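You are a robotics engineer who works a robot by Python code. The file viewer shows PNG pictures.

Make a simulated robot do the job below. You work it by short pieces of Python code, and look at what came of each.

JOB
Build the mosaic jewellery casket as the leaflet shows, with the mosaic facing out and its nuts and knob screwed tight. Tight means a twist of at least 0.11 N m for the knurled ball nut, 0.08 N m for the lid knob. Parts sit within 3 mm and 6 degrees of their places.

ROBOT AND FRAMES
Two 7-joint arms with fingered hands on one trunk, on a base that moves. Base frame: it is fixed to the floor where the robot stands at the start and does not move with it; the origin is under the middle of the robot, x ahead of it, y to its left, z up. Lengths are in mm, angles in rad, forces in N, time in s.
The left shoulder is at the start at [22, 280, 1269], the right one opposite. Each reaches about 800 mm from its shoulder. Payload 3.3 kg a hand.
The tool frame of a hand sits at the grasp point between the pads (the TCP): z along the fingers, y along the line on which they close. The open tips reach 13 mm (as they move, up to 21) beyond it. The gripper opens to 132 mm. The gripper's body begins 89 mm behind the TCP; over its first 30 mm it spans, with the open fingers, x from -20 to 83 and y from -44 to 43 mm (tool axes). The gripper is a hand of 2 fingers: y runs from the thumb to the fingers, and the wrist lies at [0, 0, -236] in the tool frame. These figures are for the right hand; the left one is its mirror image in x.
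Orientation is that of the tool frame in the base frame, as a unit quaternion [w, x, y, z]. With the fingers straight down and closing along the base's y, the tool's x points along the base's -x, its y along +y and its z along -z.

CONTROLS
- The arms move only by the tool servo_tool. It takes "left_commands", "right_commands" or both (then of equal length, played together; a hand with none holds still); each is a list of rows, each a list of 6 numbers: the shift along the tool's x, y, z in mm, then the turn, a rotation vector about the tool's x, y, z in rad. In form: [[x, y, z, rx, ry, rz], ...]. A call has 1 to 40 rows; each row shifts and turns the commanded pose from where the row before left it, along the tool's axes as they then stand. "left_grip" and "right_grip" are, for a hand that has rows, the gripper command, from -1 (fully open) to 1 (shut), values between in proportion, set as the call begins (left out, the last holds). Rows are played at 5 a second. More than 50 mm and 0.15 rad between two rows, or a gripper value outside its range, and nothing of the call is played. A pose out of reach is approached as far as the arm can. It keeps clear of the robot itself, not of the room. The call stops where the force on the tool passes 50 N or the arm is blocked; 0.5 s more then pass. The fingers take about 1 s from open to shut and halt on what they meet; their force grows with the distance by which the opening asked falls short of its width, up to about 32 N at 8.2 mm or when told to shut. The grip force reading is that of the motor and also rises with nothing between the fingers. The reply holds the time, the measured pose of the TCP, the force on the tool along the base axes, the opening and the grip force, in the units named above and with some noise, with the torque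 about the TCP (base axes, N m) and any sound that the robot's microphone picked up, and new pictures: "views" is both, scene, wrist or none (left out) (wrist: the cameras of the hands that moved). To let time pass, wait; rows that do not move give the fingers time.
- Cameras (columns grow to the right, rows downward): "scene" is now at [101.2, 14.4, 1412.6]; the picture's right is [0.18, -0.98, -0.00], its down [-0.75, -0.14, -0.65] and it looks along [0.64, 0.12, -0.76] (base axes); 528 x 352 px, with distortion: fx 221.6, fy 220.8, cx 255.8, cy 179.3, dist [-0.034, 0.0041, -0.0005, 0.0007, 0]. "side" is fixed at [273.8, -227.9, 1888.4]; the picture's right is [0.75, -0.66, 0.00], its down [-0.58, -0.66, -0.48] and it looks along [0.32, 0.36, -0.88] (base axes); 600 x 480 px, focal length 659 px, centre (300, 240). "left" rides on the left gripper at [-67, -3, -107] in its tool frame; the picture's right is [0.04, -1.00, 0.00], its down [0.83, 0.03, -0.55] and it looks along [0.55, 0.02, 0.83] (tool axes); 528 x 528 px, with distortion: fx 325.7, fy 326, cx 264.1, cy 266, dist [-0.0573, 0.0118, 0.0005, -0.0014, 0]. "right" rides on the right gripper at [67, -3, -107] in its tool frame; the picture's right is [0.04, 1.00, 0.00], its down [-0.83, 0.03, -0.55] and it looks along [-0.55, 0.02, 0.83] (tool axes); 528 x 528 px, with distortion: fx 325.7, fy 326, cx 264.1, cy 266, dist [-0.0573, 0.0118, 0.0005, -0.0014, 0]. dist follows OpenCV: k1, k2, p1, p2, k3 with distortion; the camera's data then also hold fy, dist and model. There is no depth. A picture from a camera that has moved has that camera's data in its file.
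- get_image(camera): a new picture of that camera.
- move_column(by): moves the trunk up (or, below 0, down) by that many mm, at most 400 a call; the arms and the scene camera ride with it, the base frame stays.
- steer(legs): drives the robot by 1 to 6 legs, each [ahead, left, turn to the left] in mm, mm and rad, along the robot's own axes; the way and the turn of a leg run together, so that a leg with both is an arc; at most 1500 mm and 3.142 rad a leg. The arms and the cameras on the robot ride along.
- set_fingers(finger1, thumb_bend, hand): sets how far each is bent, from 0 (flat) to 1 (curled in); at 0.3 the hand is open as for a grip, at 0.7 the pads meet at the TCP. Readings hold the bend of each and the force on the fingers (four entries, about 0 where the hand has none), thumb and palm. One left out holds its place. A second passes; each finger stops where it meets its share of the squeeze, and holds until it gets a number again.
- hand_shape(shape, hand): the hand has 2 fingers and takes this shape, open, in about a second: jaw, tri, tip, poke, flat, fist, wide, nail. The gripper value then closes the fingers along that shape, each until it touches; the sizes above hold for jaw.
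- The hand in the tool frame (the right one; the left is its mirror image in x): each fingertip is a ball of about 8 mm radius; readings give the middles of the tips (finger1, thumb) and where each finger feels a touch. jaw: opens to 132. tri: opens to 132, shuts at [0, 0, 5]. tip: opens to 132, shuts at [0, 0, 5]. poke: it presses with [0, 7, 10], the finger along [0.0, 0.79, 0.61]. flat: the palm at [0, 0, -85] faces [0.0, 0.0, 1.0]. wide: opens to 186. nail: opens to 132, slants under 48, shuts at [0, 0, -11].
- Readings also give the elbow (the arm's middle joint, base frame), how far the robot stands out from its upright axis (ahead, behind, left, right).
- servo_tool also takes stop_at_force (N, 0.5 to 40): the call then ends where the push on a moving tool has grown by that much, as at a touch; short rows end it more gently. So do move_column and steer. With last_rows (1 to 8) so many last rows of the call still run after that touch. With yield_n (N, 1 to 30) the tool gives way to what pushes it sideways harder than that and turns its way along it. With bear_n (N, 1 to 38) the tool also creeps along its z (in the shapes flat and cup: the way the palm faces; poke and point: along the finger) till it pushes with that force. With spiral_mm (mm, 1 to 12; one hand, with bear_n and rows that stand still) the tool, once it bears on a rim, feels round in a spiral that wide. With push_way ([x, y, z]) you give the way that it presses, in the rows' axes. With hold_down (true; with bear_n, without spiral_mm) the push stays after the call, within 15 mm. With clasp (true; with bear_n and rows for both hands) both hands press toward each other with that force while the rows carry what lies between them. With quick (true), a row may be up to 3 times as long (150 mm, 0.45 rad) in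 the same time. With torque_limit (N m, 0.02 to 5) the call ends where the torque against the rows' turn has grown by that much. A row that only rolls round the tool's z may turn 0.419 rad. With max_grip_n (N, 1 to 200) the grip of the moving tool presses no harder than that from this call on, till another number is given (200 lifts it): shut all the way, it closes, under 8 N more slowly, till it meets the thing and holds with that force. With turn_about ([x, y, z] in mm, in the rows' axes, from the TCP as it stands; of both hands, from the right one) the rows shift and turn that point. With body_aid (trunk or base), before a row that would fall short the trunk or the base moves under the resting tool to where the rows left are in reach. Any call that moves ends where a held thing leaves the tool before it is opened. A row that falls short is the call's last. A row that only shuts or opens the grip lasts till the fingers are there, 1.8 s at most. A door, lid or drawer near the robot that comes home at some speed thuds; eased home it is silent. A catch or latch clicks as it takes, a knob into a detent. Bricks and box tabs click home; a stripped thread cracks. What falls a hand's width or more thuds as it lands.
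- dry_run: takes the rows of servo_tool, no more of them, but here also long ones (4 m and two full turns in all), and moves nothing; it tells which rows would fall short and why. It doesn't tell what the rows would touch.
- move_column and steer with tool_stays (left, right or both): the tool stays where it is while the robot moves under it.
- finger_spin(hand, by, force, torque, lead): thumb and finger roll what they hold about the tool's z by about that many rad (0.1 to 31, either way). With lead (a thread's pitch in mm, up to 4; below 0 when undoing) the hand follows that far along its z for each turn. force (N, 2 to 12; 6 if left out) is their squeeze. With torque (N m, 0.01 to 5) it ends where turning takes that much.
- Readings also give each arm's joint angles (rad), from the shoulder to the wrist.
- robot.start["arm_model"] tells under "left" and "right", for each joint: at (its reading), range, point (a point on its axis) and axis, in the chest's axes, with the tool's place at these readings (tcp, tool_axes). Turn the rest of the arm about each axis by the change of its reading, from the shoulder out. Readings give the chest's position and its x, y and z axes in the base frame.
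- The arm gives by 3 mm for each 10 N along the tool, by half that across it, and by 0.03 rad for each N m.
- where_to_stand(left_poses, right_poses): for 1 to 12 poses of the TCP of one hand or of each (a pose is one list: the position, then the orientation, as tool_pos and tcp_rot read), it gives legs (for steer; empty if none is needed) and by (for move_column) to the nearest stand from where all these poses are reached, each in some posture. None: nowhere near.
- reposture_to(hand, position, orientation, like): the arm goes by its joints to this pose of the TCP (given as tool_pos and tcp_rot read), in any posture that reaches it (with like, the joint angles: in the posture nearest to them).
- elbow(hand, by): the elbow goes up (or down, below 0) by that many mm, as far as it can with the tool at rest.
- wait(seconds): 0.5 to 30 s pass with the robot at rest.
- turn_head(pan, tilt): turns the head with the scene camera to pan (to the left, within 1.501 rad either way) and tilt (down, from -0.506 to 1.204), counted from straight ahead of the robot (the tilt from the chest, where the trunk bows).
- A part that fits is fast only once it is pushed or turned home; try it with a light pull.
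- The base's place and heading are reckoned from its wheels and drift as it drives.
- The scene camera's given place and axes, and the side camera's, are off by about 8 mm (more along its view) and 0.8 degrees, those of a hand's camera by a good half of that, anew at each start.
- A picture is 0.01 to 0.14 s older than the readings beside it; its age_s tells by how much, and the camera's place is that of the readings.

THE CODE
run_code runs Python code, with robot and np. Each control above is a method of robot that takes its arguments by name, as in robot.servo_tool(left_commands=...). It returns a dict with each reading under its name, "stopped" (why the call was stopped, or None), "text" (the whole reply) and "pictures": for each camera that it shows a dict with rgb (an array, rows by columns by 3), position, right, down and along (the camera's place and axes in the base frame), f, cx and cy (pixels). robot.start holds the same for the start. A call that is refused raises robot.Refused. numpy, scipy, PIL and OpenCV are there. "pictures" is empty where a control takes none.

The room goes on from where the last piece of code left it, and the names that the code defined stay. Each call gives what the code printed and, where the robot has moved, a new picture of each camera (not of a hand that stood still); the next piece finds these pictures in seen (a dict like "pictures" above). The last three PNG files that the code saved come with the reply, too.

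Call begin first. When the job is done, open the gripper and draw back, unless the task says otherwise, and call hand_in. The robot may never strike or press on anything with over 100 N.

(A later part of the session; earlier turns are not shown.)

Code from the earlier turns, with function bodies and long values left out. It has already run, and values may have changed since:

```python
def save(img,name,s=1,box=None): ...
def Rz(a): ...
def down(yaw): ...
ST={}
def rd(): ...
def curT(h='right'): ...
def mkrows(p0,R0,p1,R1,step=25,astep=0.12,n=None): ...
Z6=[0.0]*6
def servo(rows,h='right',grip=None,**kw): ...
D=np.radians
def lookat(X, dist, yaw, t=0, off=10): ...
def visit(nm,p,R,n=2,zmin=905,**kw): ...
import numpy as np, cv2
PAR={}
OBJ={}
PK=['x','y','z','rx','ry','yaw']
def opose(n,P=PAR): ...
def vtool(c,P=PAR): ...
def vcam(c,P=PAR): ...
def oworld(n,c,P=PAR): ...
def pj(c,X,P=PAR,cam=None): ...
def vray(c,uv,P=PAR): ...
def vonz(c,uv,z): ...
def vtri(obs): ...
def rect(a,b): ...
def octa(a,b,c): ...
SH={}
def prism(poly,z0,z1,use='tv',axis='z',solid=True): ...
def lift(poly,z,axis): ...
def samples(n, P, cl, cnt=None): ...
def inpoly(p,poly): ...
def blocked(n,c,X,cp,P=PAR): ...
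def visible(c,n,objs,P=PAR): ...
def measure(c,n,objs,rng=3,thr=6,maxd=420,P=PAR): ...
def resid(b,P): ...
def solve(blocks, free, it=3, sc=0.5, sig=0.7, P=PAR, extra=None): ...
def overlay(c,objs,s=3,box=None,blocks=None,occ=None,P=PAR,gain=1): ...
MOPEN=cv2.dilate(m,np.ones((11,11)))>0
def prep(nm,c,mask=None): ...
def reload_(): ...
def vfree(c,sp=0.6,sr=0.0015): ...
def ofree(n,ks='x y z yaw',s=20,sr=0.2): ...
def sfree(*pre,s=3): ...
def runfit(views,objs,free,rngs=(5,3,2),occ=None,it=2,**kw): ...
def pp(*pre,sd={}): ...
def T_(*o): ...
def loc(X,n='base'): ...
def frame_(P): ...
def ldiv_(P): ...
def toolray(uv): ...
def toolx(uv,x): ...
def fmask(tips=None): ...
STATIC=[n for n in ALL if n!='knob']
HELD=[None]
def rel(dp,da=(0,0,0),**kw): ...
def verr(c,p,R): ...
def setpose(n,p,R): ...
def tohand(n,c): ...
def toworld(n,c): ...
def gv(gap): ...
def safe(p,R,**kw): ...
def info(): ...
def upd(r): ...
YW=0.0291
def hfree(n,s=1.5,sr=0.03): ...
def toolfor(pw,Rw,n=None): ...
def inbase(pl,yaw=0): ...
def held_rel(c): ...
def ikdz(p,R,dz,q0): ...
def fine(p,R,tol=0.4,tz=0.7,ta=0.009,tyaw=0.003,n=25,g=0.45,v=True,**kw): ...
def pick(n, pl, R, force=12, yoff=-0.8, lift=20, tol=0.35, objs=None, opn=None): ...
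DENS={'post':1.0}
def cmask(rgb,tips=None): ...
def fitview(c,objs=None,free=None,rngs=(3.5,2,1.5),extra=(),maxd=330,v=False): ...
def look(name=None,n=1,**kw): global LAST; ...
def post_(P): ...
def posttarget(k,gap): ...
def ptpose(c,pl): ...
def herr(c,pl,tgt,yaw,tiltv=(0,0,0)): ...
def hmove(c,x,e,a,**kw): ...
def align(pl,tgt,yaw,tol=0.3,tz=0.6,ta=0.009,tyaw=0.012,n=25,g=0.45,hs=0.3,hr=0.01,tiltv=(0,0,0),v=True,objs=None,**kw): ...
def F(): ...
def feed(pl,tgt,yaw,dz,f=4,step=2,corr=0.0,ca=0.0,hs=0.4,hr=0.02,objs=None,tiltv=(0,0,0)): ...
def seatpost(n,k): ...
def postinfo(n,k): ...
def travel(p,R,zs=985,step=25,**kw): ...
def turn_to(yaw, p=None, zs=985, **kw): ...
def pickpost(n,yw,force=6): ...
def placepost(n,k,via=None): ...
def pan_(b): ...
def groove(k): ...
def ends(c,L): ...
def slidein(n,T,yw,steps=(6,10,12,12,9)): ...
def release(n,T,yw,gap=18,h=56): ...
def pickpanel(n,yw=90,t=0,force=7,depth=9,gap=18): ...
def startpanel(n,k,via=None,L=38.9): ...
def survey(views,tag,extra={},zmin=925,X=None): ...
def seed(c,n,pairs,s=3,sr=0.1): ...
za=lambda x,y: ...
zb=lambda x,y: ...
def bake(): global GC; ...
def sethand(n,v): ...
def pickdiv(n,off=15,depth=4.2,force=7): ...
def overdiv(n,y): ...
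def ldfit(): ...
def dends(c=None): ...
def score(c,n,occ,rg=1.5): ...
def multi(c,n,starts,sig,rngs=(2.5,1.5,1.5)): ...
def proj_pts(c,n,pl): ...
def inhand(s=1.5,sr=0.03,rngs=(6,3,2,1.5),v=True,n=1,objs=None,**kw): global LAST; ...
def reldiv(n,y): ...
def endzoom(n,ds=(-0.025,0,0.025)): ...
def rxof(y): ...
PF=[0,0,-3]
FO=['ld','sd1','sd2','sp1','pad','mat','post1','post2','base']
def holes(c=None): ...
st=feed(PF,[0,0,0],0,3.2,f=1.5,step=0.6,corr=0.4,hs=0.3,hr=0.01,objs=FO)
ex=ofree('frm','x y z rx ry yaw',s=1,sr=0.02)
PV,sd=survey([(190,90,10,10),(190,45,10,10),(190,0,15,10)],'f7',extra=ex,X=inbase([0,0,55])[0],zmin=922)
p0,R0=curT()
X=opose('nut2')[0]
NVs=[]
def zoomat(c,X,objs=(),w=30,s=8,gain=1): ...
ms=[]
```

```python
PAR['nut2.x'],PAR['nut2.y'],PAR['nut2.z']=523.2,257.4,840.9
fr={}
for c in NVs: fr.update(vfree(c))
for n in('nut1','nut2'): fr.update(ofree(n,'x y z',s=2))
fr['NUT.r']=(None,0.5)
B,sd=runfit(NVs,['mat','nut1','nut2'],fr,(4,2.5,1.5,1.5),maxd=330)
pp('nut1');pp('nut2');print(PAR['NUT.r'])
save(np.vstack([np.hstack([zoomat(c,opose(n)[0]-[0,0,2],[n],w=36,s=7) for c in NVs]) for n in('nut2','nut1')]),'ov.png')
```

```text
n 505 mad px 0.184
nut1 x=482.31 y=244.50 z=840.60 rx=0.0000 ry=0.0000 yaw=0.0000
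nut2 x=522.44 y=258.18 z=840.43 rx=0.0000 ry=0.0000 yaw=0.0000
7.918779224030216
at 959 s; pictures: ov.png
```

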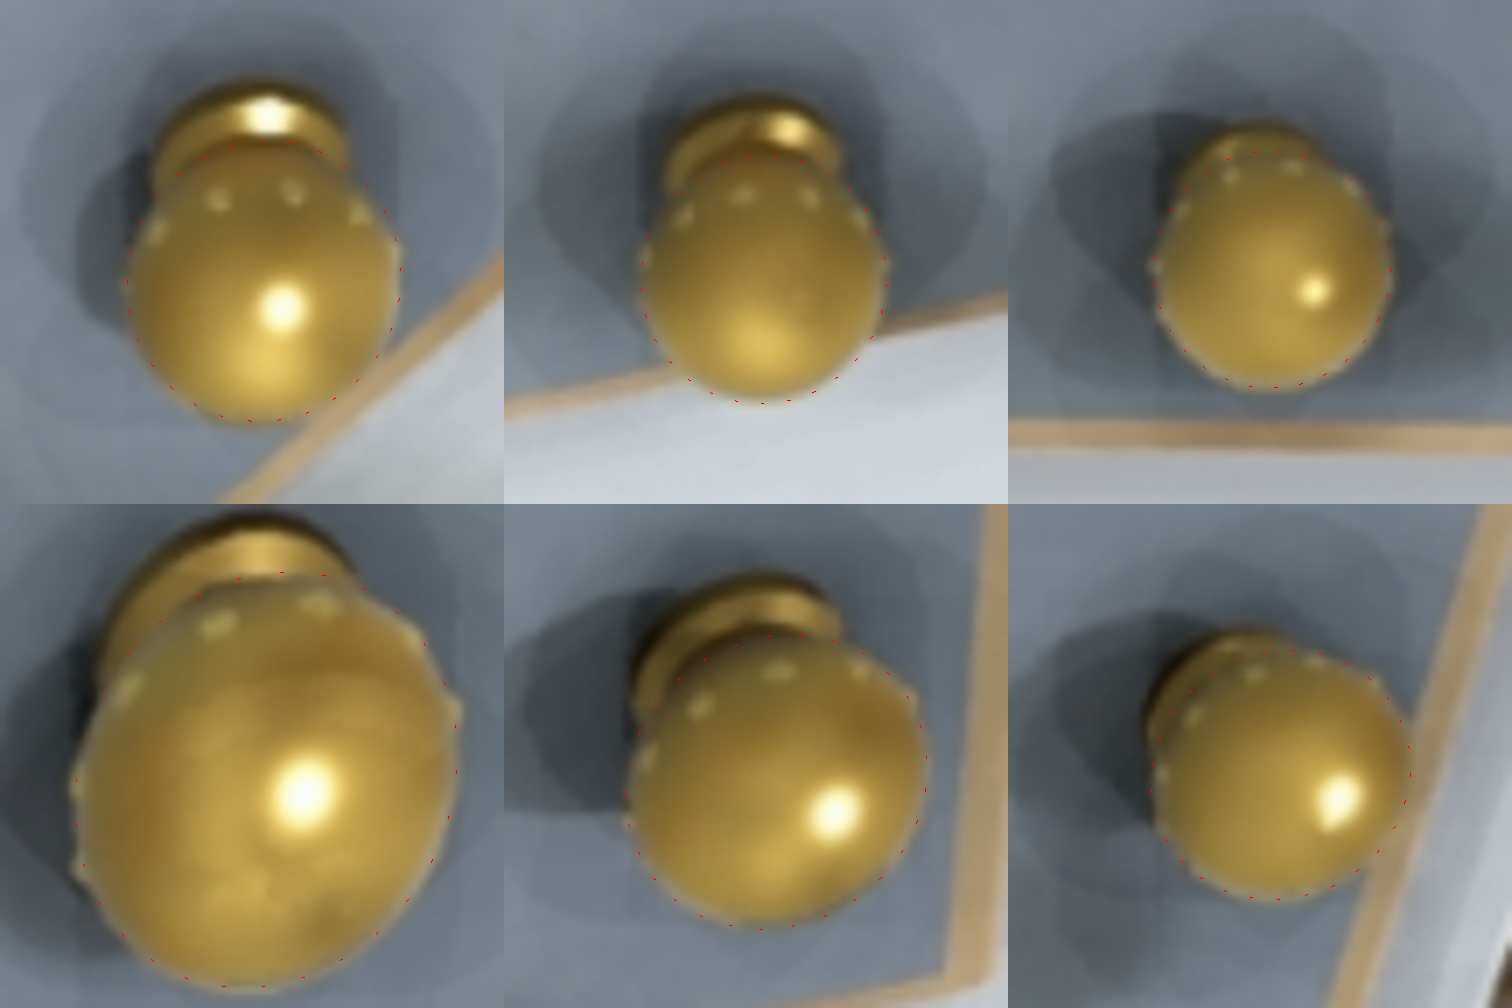

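```python
PAR['NUT.f']=5.9;PAR['NUT.h']=11.0
SH['nut']=lambda P:[('sph',(0,0,0),P['NUT.r']),('circ',(0,0,-P['NUT.h']),P['NUT.f'])]
DENS['nut']=1.2
fr.update({'NUT.f':(None,1),'NUT.h':(None,1)})
B,sd=runfit(NVs,['mat','nut1','nut2'],fr,(3,2,1.5,1.5),maxd=330)
pp('nut1');pp('nut2');print(PAR['NUT.r'],PAR['NUT.f'],PAR['NUT.h'])
im1=np.hstack([zoomat(c,opose('nut2')[0]-[0,0,2],['nut2'],w=32,s=6) for c in NVs])
R=Rz(YW)@down(D(90));p=opose('nut2')[0]
p0,R0=curT();safe([p0[0],p0[1],900],R0,step=10,grip=gv(28))
safe(p+[0,0,32],R,step=10)
c=look(n=3,v=True,rngs=(5,3,2,1.5),free={**ofree('nut2','x y',s=1),**ofree('nut1','x y',s=0.3)});pp('nut2')
save(np.hstack([im1,zoomat(c,opose('nut2')[0]-[0,0,2],['nut2'],w=32,s=6)]),'ov.png')
```

```text
n 853 mad px 0.172
nut1 x=482.29 y=244.46 z=840.76 rx=0.0000 ry=0.0000 yaw=0.0000
nut2 x=522.39 y=258.05 z=840.90 rx=0.0000 ry=0.0000 yaw=0.0000
7.892311256191294 5.964880656925082 10.695050470474785
{'nut1': (81, 0.25), 'nut2': (80, 0.2), 'mat': (87, 0.06)} corr [-0.49  0.16 -0.61  0.34  0.06  0.37]
nut2 x=522.36 y=258.24 z=840.90 rx=0.0000 ry=0.0000 yaw=0.0000
at 962 s; pictures: scene, right, side, ov.png
```

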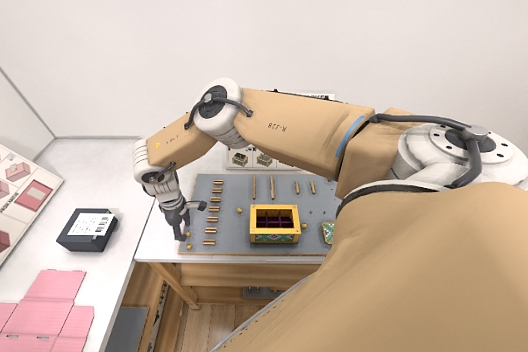

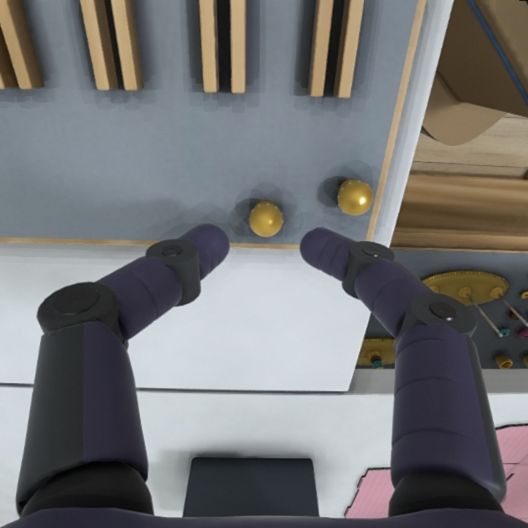

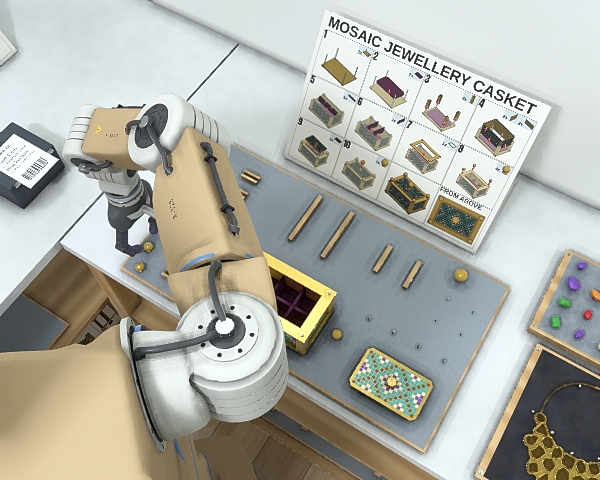

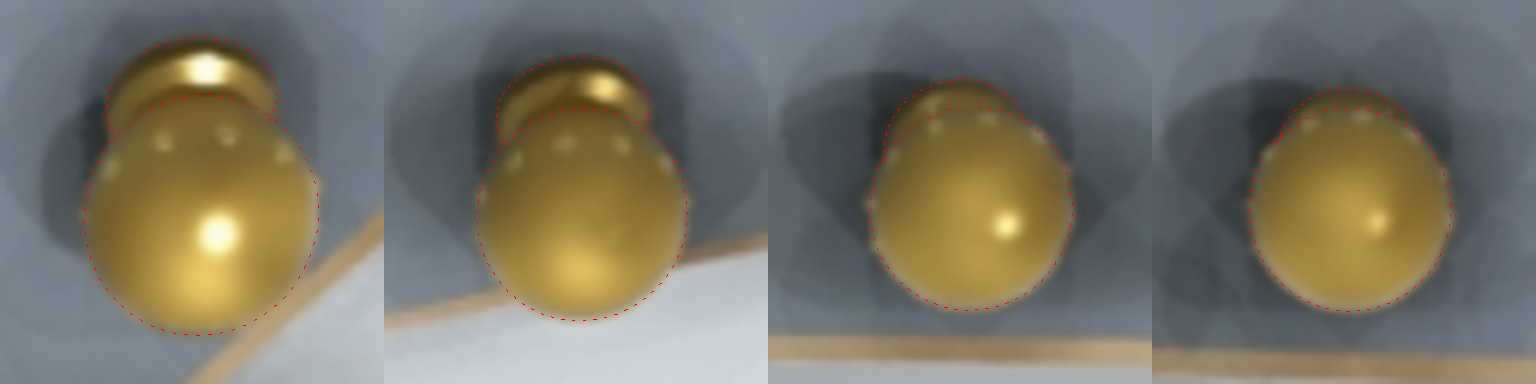

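```python
PAR['NUT.h']=11.0
R=Rz(YW)@down(D(198));p=opose('nut2')[0]
safe(p+[0,0,45],Rz(YW)@down(D(150)),step=10);safe(p+[0,0,40],R,step=10)
r=robot.hand_shape(shape='tip',hand='right');upd(r);info()
servo([Z6]*4,grip=gv(27));info()
safe(p+[0,0,26],R,step=8)
c=look(n=3,v=True,rngs=(5,3,2,1.5),free={**ofree('nut2','x y',s=1),**ofree('nut1','x y',s=0.3)});pp('nut2')
save(overlay(c,['nut1','nut2','mat'],s=2),'ov.png')
```

```text
t 967.4 pos [524.71 260.51 879.9 ] F [ 0.28  0.23 -0.9 ] gap 130.6 gf 0.1 tips [[0.4, 71.1, 6.5], [-0.1, -72.8, 6.5]] ff [0.1, 0.0, 0.0, 0.0, 0.1, 0.0] q [ 1.48  0.11 -2.19  1.03 -0.97  0.21 -1.57] []
t 970.3 pos [524.81 260.48 879.9 ] F [-0.01  0.32 -0.6 ] gap 28.9 gf 0.0 tips [[-0.5, 20.8, 4.4], [-0.1, -21.8, 3.9]] ff [0.0, 0.0, 0.0, 0.0, 0.1, 0.0] q [ 1.48  0.11 -2.19  1.03 -0.97  0.21 -1.57] []
{'nut1': (84, 0.22), 'nut2': (78, 0.24), 'mat': (93, 0.05)} corr [ 0.85 -0.36 -0.56 -0.05 -0.51 -0.15]
nut2 x=522.74 y=258.29 z=840.90 rx=0.0000 ry=0.0000 yaw=0.0000
at 971 s; pictures: scene, right, side, ov.png
```

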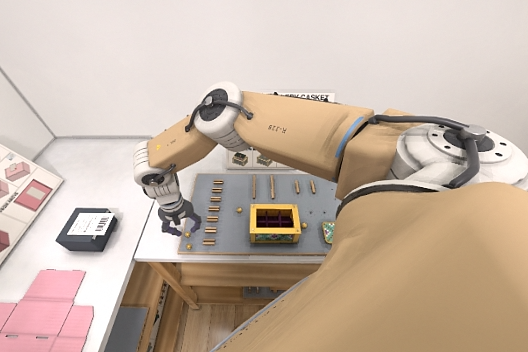

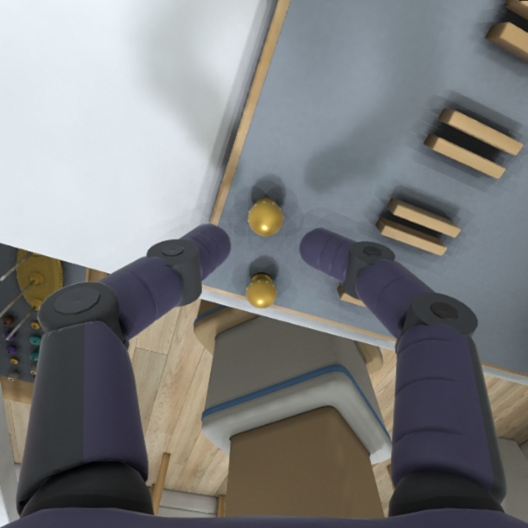

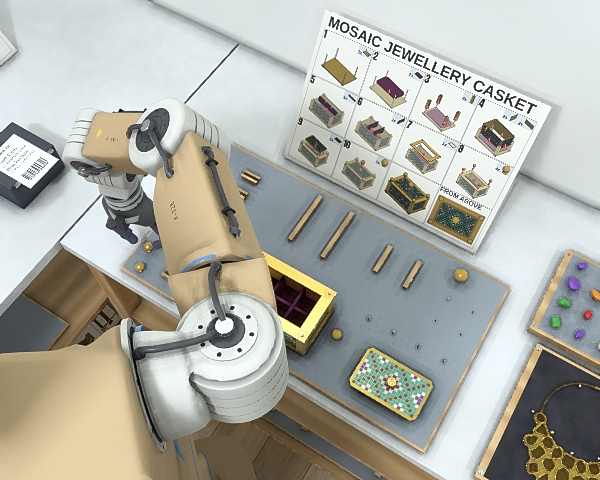

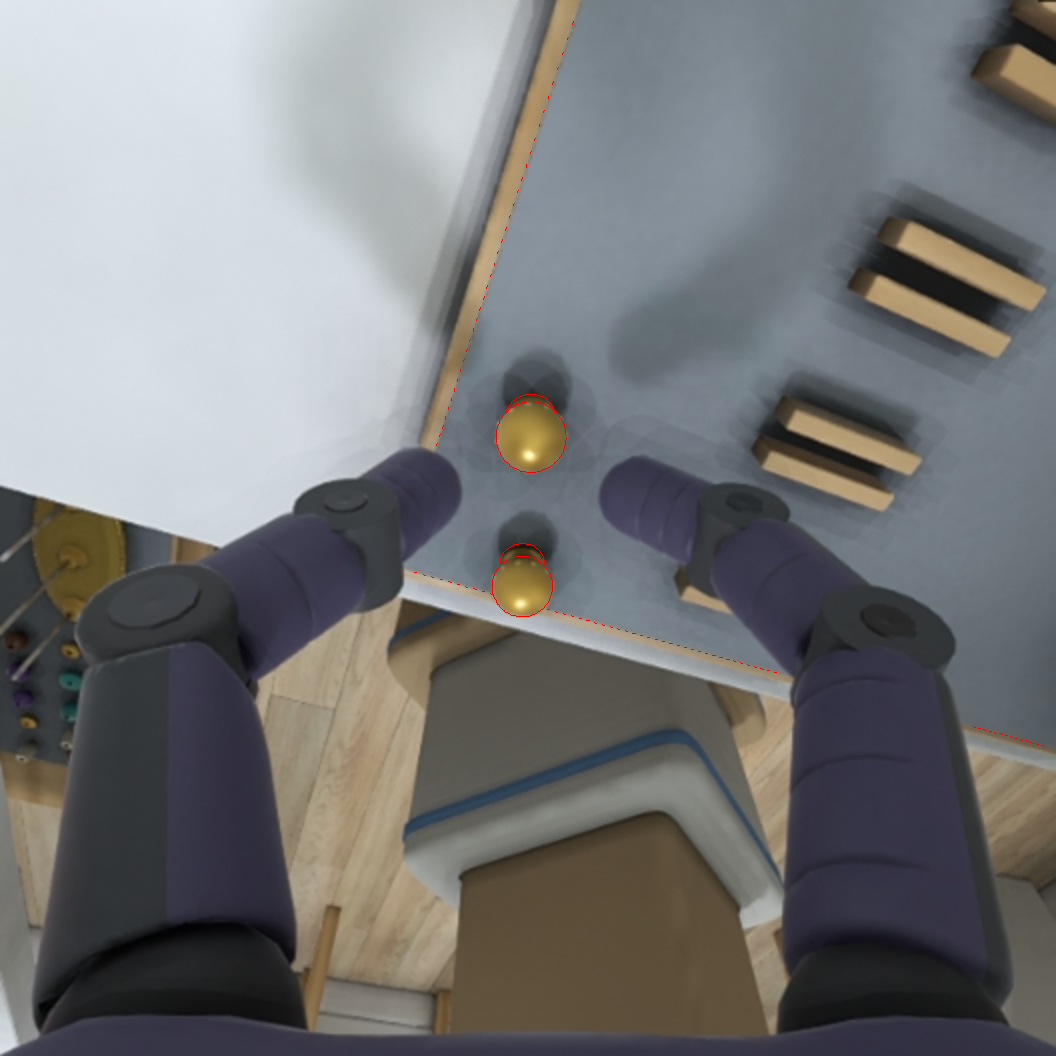

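```python
p=opose('nut2')[0].copy();p[2]=840.6
c=pick('nut2',p,R,force=7,yoff=0.0,lift=0,tol=0.35);c0=LAST
z0=zoomat(c,oworld('nut2',c)[0],['nut2'],w=40,s=7)
rel([0,0,12],step=5);info();c=inhand(s=0.5,sr=0.05,rngs=(3,2,1.5),n=4)
save(np.hstack([z0,zoomat(c,oworld('nut2',c)[0],['nut2'],w=40,s=7),zoomat(c,oworld('nut2',c)[0],[],w=40,s=7)]),'ov.png')
```

```text
fine [0.32, 0.65, 0.39, 0.68, 0.72, 0.78, 0.92, 0.56, 0.54, 0.47, 0.68, 0.86, 0.72, 0.84, 0.29] [-0.27  0.12  0.52] [ 2.7 -1.3  2.5]
nut2 x=0.21 y=-0.21 z=-4.18 rx=-0.0021 ry=0.0021 yaw=2.8008
t 980.2 pos [523.58 259.49 844.9 ] F [ 0.55  0.46 -0.3 ] gap 13.1 gf 6.6 tips [[0.1, 13.8, 4.9], [-0.4, -13.9, 4.0]] ff [6.0, 0.0, 0.0, 0.1, 5.9, 0.0] q [ 1.38  0.06 -2.23  0.89 -0.92  0.24 -1.61] [('right_touch', [[1.7, 8.3, 5.4], [-1.3, -7.3, 4.1]])]
{'nut1': (90, 0.28), 'mat': (83, 0.08), 'nut2': (39, 0.5)} corr [ 0.44 -1.02  0.35 -0.49  0.22 -0.06]
nut2 x=0.89(0.39) y=0.04(0.14) z=-4.48(0.64) rx=-0.0112(0.024) ry=-0.0273(0.02) yaw=2.8008(0.03)
t 981.1 pos [522.63 258.72 857.8 ] F [-0.82  0.76  0.2 ] gap 13.1 gf 7.1 tips [[0.1, 13.8, 4.9], [-0.4, -13.9, 4.0]] ff [5.9, 0.0, 0.1, 0.1, 6.0, 0.1] q [ 1.42  0.07 -2.21  0.95 -0.94  0.22 -1.59] [('right_touch', [[0.4, 7.7, 5.7], [-1.5, -6.7, 3.7]])]
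{'nut1': (87, 0.18), 'mat': (87, 0.07), 'nut2': (53, 0.3)} corr [ 0.49  0.32 -0.22  0.02 -0.17  0.15]
nut2 x=0.80(0.23) y=0.05(0.13) z=-4.49(0.39) rx=0.0040(0.019) ry=-0.0351(0.018) yaw=2.8008(0.05)
at 981 s; pictures: scene, right, side, ov.png
```

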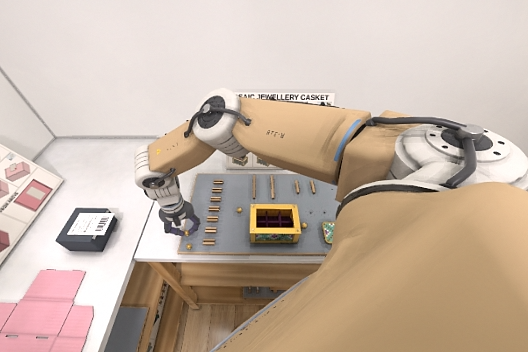

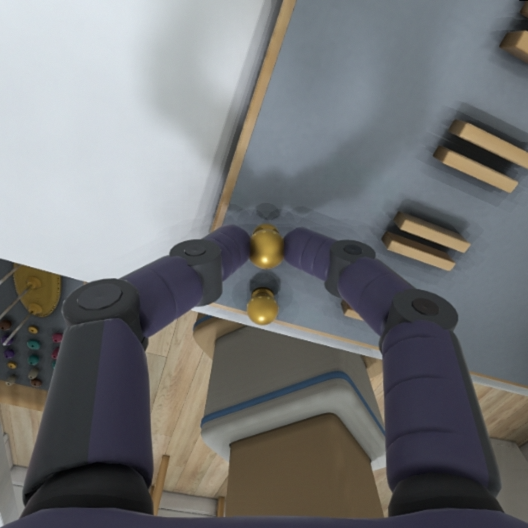

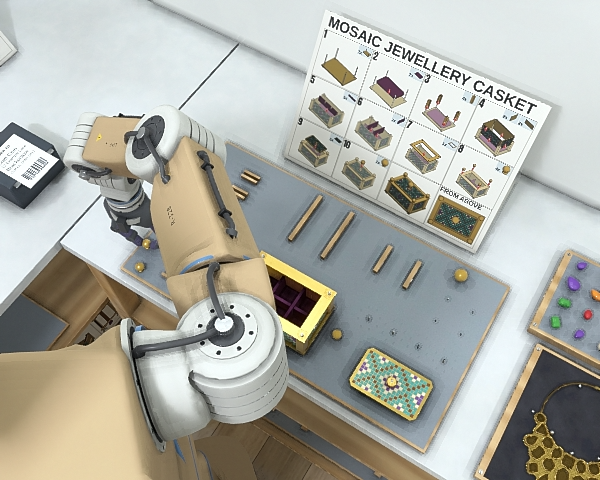

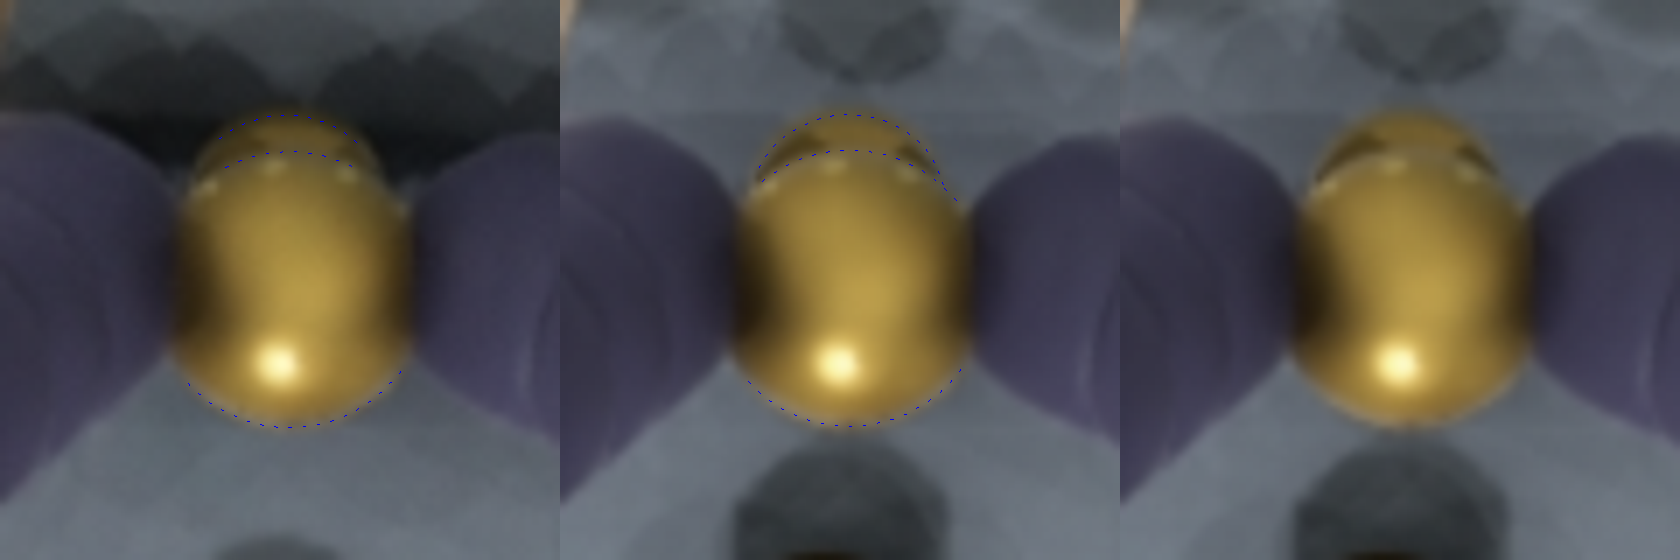

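```python
sethand('nut2',[0.62,0.05,-4.2,-0.002,0.002,2.8008])
p0,R0=curT();safe([p0[0],p0[1],945],R0,step=12)
safe([540,130,945],Rz(YW)@down(D(255)),step=12,astep=0.08);info()
print(ST["right joints allow a turn about the tool's z of"])
c=inhand(s=0.3,sr=0.03,rngs=(3,2,1.5),n=4)
RODS={'FL':(-43,66.02),'BL':(43,66.02),'FR':(-43,-66.02),'BR':(43,-66.02)}
for k,(x,y) in RODS.items():
    p0,R0=curT();pT=inbase([x,y,76])[0]
    rows=mkrows(p0,R0,pT,R0,400,1)+[[0,0,0,0,0,0.4]]*14
    print(k,robot.dry_run(right_commands=rows)['text'].split('\n')[0][:400])
save(zoomat(c,oworld('nut2',c)[0],['nut2'],w=40,s=7),'ov.png')
```

```text
t 986.2 pos [541.37 127.72 944.  ] F [-0.85 -0.06 -1.2 ] gap 13.1 gf 7.1 tips [[0.1, 13.8, 4.9], [-0.4, -13.9, 4.0]] ff [6.0, 0.1, 0.0, 0.0, 6.0, 0.0] q [ 1.68  0.62 -2.14  1.83 -1.06 -0.05 -2.41] [('right_touch', [[0.3, 8.1, 4.8], [-0.6, -7.2, 4.0]])]
[5.411, -0.698]
{'base': (12, 0.25), 'nut3': (82, 0.14), 'mat': (95, 0.05), 'pad': (26, 0.33), 'post1': (124, 0.25), 'post3': (39, 0.34), 'post4': (36, 0.41), 'lp1': (12, 0.17), 'ld': (63, 0.25), 'sd1': (64, 0.17), 'sd2': (81, 0.28), 'frm': (293, 0.14), 'nut2': (55, 0.23)} corr [-0.33 -0.04 -0.49  0.99 -1.26  0.36]
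nut2 x=0.64(0.15) y=0.05(0.11) z=-4.12(0.25) rx=0.0002(0.015) ry=-0.0048(0.014) yaw=2.8008(0.03)
FL right hand would fall short: row 15 (row 15: joint 5, 7 at its end (1 is at the shoulder); short by 2.0 mm and 0.14 rad; another posture of the arm reaches the last pose; with body_aid the robot looks for a place from which the rows are in reach)
BL every row is in reach
FR every row is in reach
BR every row is in reach
at 986 s; pictures: scene, right, side, ov.png
```

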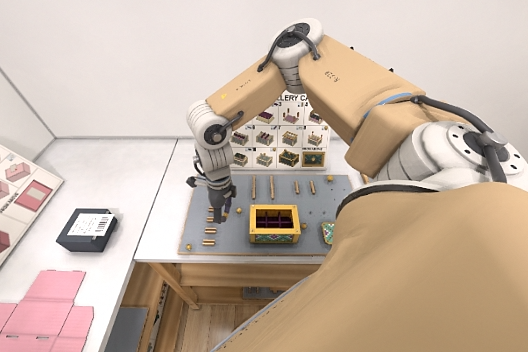

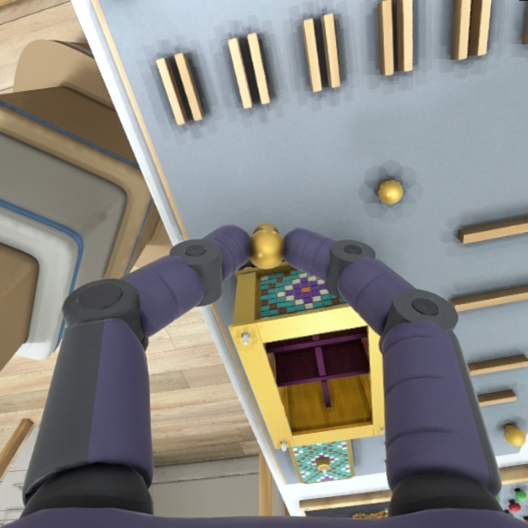

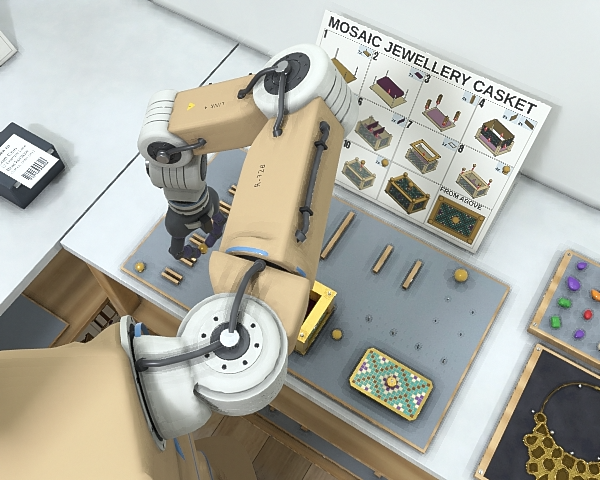

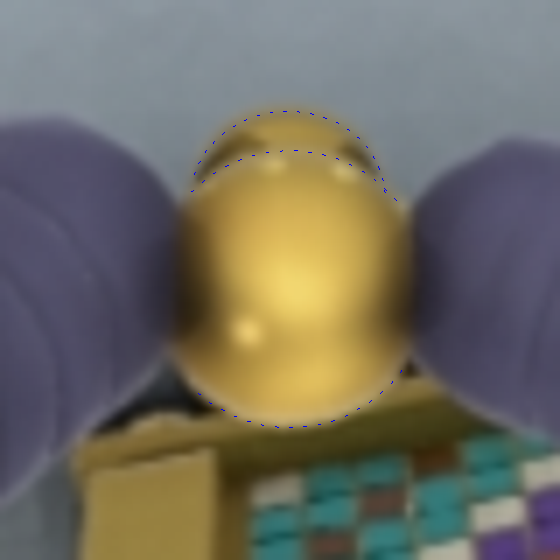

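```python
PN=[0,0,-11.2];NH=[None]
def nfit(n=2,objs=None,free=None,v=False):
    global LAST
    h=HELD[0];c=look(n=n,objs=objs,rngs=(5,4,3,2,1.5),free=free,v=v);H=NH[0]
    multi(c,h,[H],[0.12,0.4,0.05,0.003,0.003,1e-4],rngs=(2.5,1.5));LAST=c;return c
def nerr(c,tgt,pl=None):
    p,R=oworld(HELD[0],c);x=p+R@np.array(pl or PN,float);return np.array(tgt,float)-x,np.cross(R[:,2],[0,0,1.]),x
def nalign(tgt,tol=0.22,tz=0.5,ta=0.012,n=40,g=0.4,pl=None,**kw):
    H=[]
    for i in range(n):
        c=nfit();e,a,x=nerr(c,tgt,pl);H.append(round(float(np.linalg.norm(e[:2])),2));big=np.abs(a)>ta
        if np.linalg.norm(e[:2])<tol and abs(e[2])<tz and not big.any(): break
        if np.linalg.norm(e[:2])>8: print('far',e);break
        if i<n-1:
            r=hmove(c,x,e*(g if np.linalg.norm(e)<1.5 else 0.75),np.where(big,a*0.7,0),step=6,**kw)
            if r['stopped']: break
    c['ok']=np.linalg.norm(e[:2])<tol;print('nalign',H,e,(a*1000).round(1),c['hres']);pp(HELD[0]);return c
NH[0]=[PAR['nut2.'+k] for k in PK]
def rod(k,z): return inbase([*RODS[k],z])[0]
R=Rz(YW)@down(D(255))
safe(rod('BL',65.4+11.2+4.2+18),R,step=10);info()
c=nfit(n=4,v=True);print(nerr(c,rod('BL',67.5)))
im0=zoomat(c,rod('BL',66),['nut2','base','frm'],w=50,s=6)
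c=nalign(rod('BL',67.6),stop_at_force=2)
c=nfit(n=4)
save(np.hstack([im0,zoomat(c,rod('BL',66),['nut2','base','frm'],w=50,s=6)]),'ov.png')
```

```text
t 989.3 pos [596.21  51.51 942.  ] F [-0.49  0.46  0.3 ] gap 13.1 gf 6.7 tips [[0.1, 13.8, 4.9], [-0.4, -13.9, 4.0]] ff [6.1, 0.0, 0.1, 0.0, 6.0, 0.0] q [ 1.73  0.91 -2.21  1.89 -1.06 -0.07 -2.65] [('right_touch', [[0.0, 7.7, 4.9], [0.2, -6.6, 3.9]])]
{'base': (92, 0.36), 'nut3': (61, 0.21), 'mat': (69, 0.12), 'pad': (23, 0.72), 'post1': (116, 0.22), 'post2': (131, 0.21), 'post3': (29, 0.56), 'sp1': (23, 0.28), 'ld': (63, 0.2), 'sd1': (6, 0.4), 'sd2': (62, 0.36), 'frm': (303, 0.23)} corr [ 0.58 -0.26 -0.46 -0.63  0.3  -0.3 ]
(array([  2.55,  -0.29, -16.63]), array([ 0.01,  0.  , -0.  ]), array([595.81,  49.99, 926.61]))
nalign [2.57, 0.44, 0.26, 0.74, 0.62, 0.26, 0.26, 0.27, 0.35, 0.99, 0.97, 0.32, 0.28, 0.76, 0.72, 0.83, 0.28, 0.24, 0.35, 0.18, 0.18, 1.21, 0.56, 0.58, 0.31, 0.48, 0.51, 0.55, 0.43, 0.36, 0.39, 0.4, 0.73, 0.27, 0.23, 0.23, 0.48, 0.49, 0.7, 0.55] [0.15 0.53 0.68] [ 7.6  1.5 -0. ] [0.27, 30.6]
nut2 x=0.51 y=0.02 z=-4.13 rx=0.0002 ry=-0.0045 yaw=2.8008
at 1009 s; pictures: scene, right, side, ov.png
```

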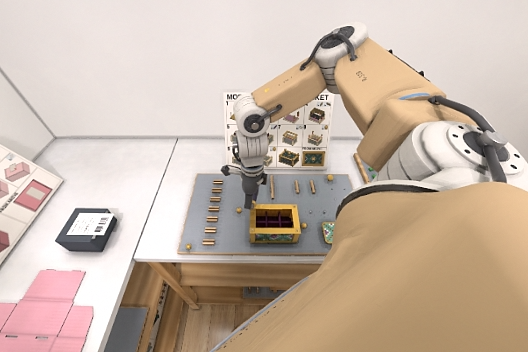

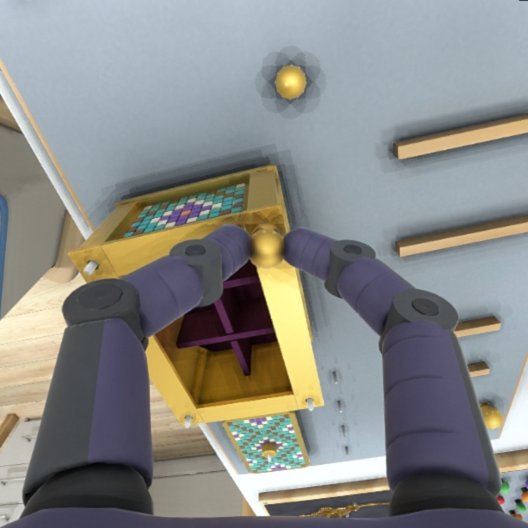

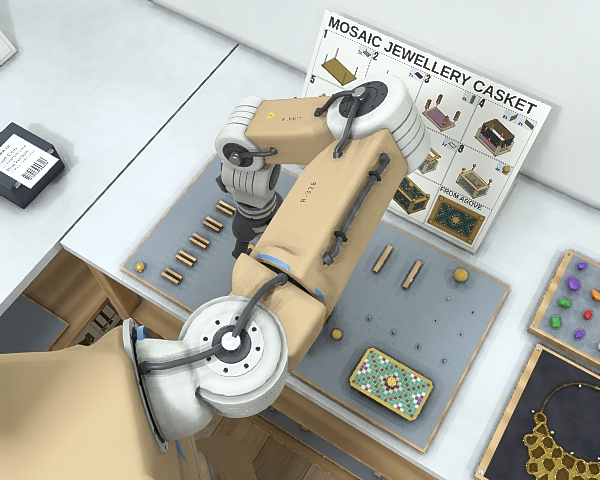

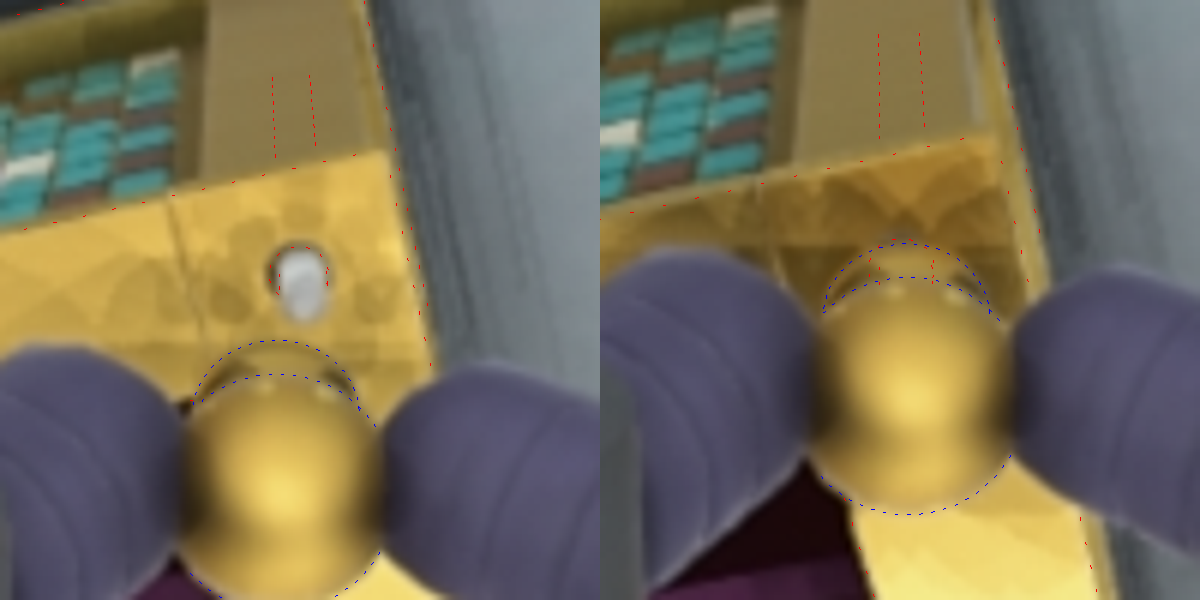

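```python
c=nalign(rod('BL',67.2),tol=0.28,tz=0.9,ta=0.015,stop_at_force=2)
def nstate(k,n=2):
    c=nfit(n=n);e,a,x=nerr(c,rod(k,0));print('foot',(loc(x)-[*RODS[k],0]).round(2),'tilt',(a*1000).round(),'F',F().round(1),'M',ST['right_moment'],'gap',ST['right_finger_gap'],'q7',ST['right_joint angles'][6],'ih',np.round([PAR[HELD[0]+'.'+q] for q in PK[:3]],2),c['hres']);return loc(x)-[*RODS[k],0]
if c['ok']:
    for i in range(3):
        r=rel([0,0,-2],step=0.5,stop_at_force=1.5);rd();x=nstate('BL')
        if r['stopped']: break
save(zoomat(LAST,rod('BL',66),['nut2','frm'],w=50,s=6),'ov.png')
```

```text
nalign [0.55, 0.38, 0.34, 0.37, 0.76, 0.3, 0.6, 0.71, 0.62, 0.46, 0.7, 0.84, 0.18] [0.18 0.03 0.75] [ 7.7  1.4 -0. ] [0.25, 32.9]
nut2 x=0.49 y=0.01 z=-4.13 rx=0.0003 ry=-0.0044 yaw=2.8008
foot [ 0.32 -0.68 64.87] tilt [ 7.  1. -0.] F [-0.3  0.2 -0.1] M [-0.02, 0.01, -0.04] gap 13.1 q7 -2.681 ih [ 0.48  0.05 -4.13] [0.25, 31.4]
foot [-0.41  0.04 62.69] tilt [ 8.  1. -0.] F [-0.1  0.1 -0.4] M [0.0, 0.03, -0.03] gap 13.1 q7 -2.681 ih [ 0.49  0.03 -4.13] [0.27, 30.9]
STOPPED: stopped in row 4 (right hand): the force on the tool changed by as much as was asked; the commanded pose now lies on the row's line, as far along as the tool got
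foot [-0.06  0.03 61.43] tilt [ 7.  2. -0.] F [ 0.  -0.1 -1. ] M [0.01, 0.01, 0.02] gap 12.9 q7 -2.683 ih [ 0.49  0.04 -4.13] [0.29, 28.5]
at 1021 s; pictures: scene, right, side, ov.png
```

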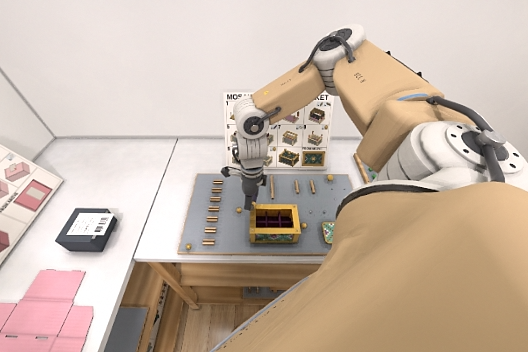

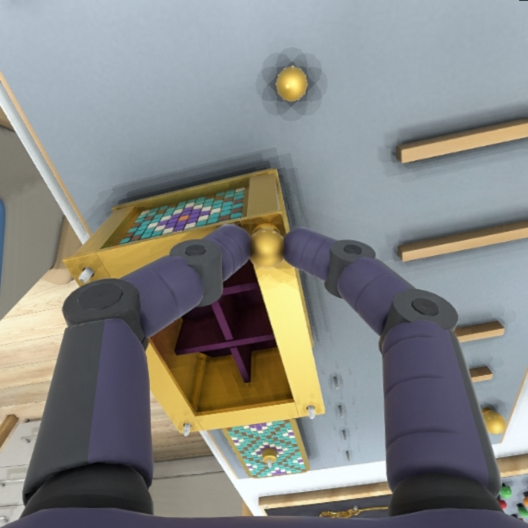

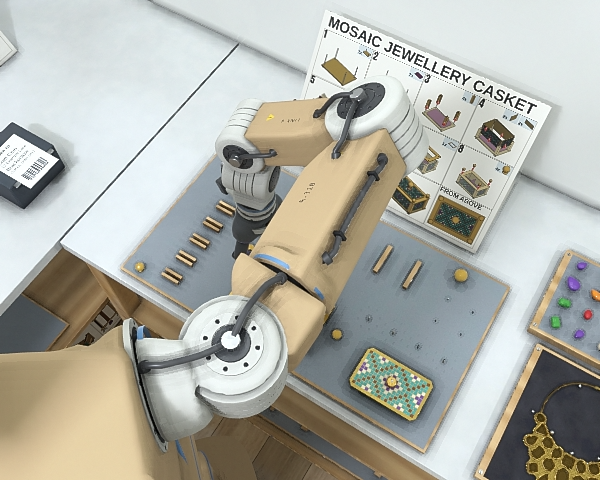

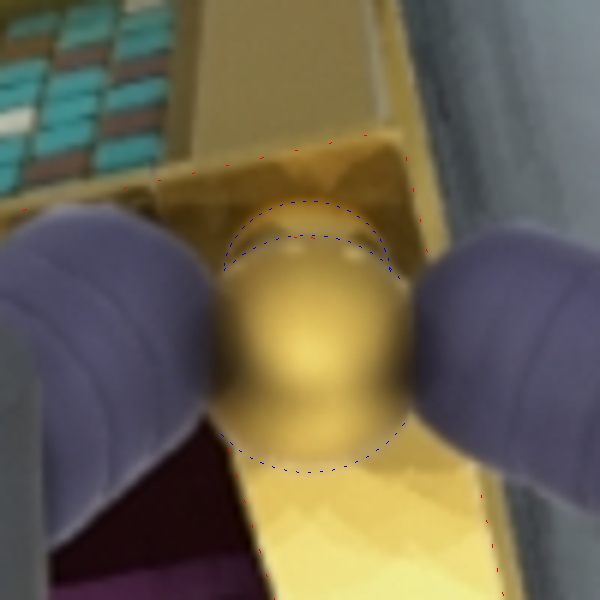

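```python
def meanF(t=1.0):
    r=robot.wait(seconds=t);upd(r);return np.array(r['right_mean force'])
print(meanF())
for i in range(3):
    r=rel([0,0,-0.8],step=0.3,stop_at_force=2.5);f=meanF();x=nstate('BL');print(f)
    if f[2]>1.2: break
save(zoomat(LAST,rod('BL',66),['nut2','frm'],w=50,s=6),'ov.png')
```

```text
[-0.25 -0.25 -0.79]
foot [-0.08  0.04 61.43] tilt [ 7.  2. -0.] F [-0.1 -0.1 -0.6] M [0.03, 0.0, 0.02] gap 12.9 q7 -2.683 ih [ 0.48  0.03 -4.13] [0.27, 29.6]
[-0.08 -0.16 -0.65]
foot [-0.1  -0.08 61.16] tilt [ 7.  2. -0.] F [-0.2  0.6  0.5] M [0.01, 0.01, 0.0] gap 12.9 q7 -2.684 ih [ 0.47  0.01 -4.13] [0.3, 28.9]
[-0.34  0.51  0.54]
STOPPED: stopped in row 2 (right hand): the force on the tool changed by as much as was asked; the commanded pose now lies on the row's line, as far along as the tool got
foot [-0.03 -0.01 61.04] tilt [ 8.  2. -0.] F [-0.3 -1.4  1. ] M [-0.04, 0.03, 0.01] gap 12.9 q7 -2.684 ih [ 0.7   0.1  -4.11] [0.24, 29.7]
[ 0.12 -1.39  1.04]
at 1027 s; pictures: scene, side, ov.png
```

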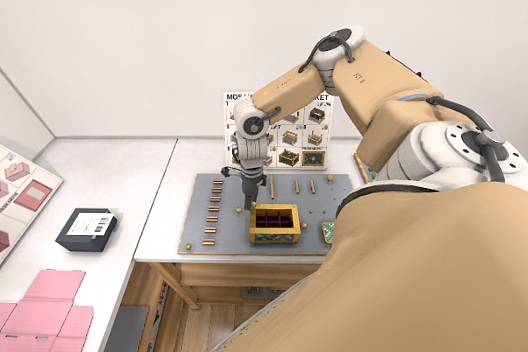

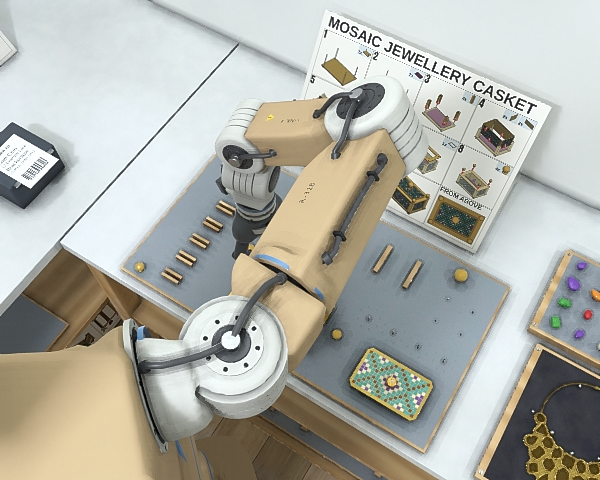

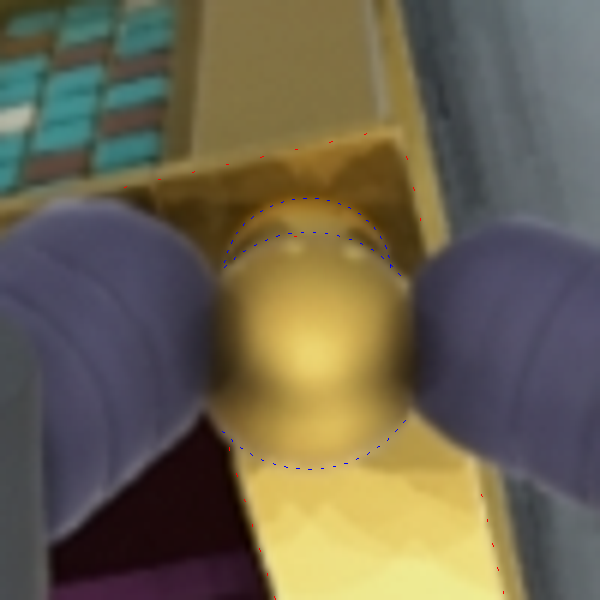

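```python
def turn(ang,da=0.2,ta=None,**kw):
    n=int(np.ceil(abs(ang)/da));h=HELD[0]
    ta=ta if ta is not None else [-PAR[h+'.x'],PAR[h+'.y'],0]
    q0=ST['right_joint angles'][6]
    r=servo([[0,0,0,0,0,ang/n]]*n,turn_about=[float(v) for v in ta],**kw)
    ex=[l for l in r['text'].split('\n') if not l.startswith(('left_','right_','t:','trunk','robot x','stands','chest','head','right joints'))]
    print('turned',round(ST['right_joint angles'][6]-q0,2),ex);return r
PAR['nut2.x']=0.55
for i in range(3):
    r=turn(1.75,bear_n=2,torque_limit=0.08);f=meanF(0.6);x=nstate('BL');print(f)
    if r['stopped']: break
save(zoomat(LAST,rod('BL',66),['nut2','frm'],w=50,s=6),'ov.png')
```

```text
turned 1.69 []
foot [ 0.01  0.16 60.78] tilt [ 5. -5.  0.] F [1.1 0.6 1.7] M [0.0, 0.0, 0.01] gap 12.8 q7 -1.0 ih [ 0.63 -0.06 -4.12] [0.27, 28.2]
[0.9  0.87 1.67]
turned 1.71 []
foot [ 0.11  0.14 60.58] tilt [ 1. -0.  0.] F [ 2.  -1.9  1.8] M [0.01, -0.02, 0.02] gap 12.5 q7 0.712 ih [ 0.58 -0.43 -4.12] [0.22, 36.0]
[ 2.47 -1.3   1.77]
turned 1.72 []
foot [ 0.24 -0.18 60.21] tilt [ 5.  2. -0.] F [-0.4 -2.8  1.5] M [-0.04, -0.02, 0.01] gap 12.4 q7 2.429 ih [ 0.66 -0.38 -4.12] [0.28, 30.8]
[ 0.39 -2.85  1.5 ]
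at 1036 s; pictures: scene, right, side, ov.png
```

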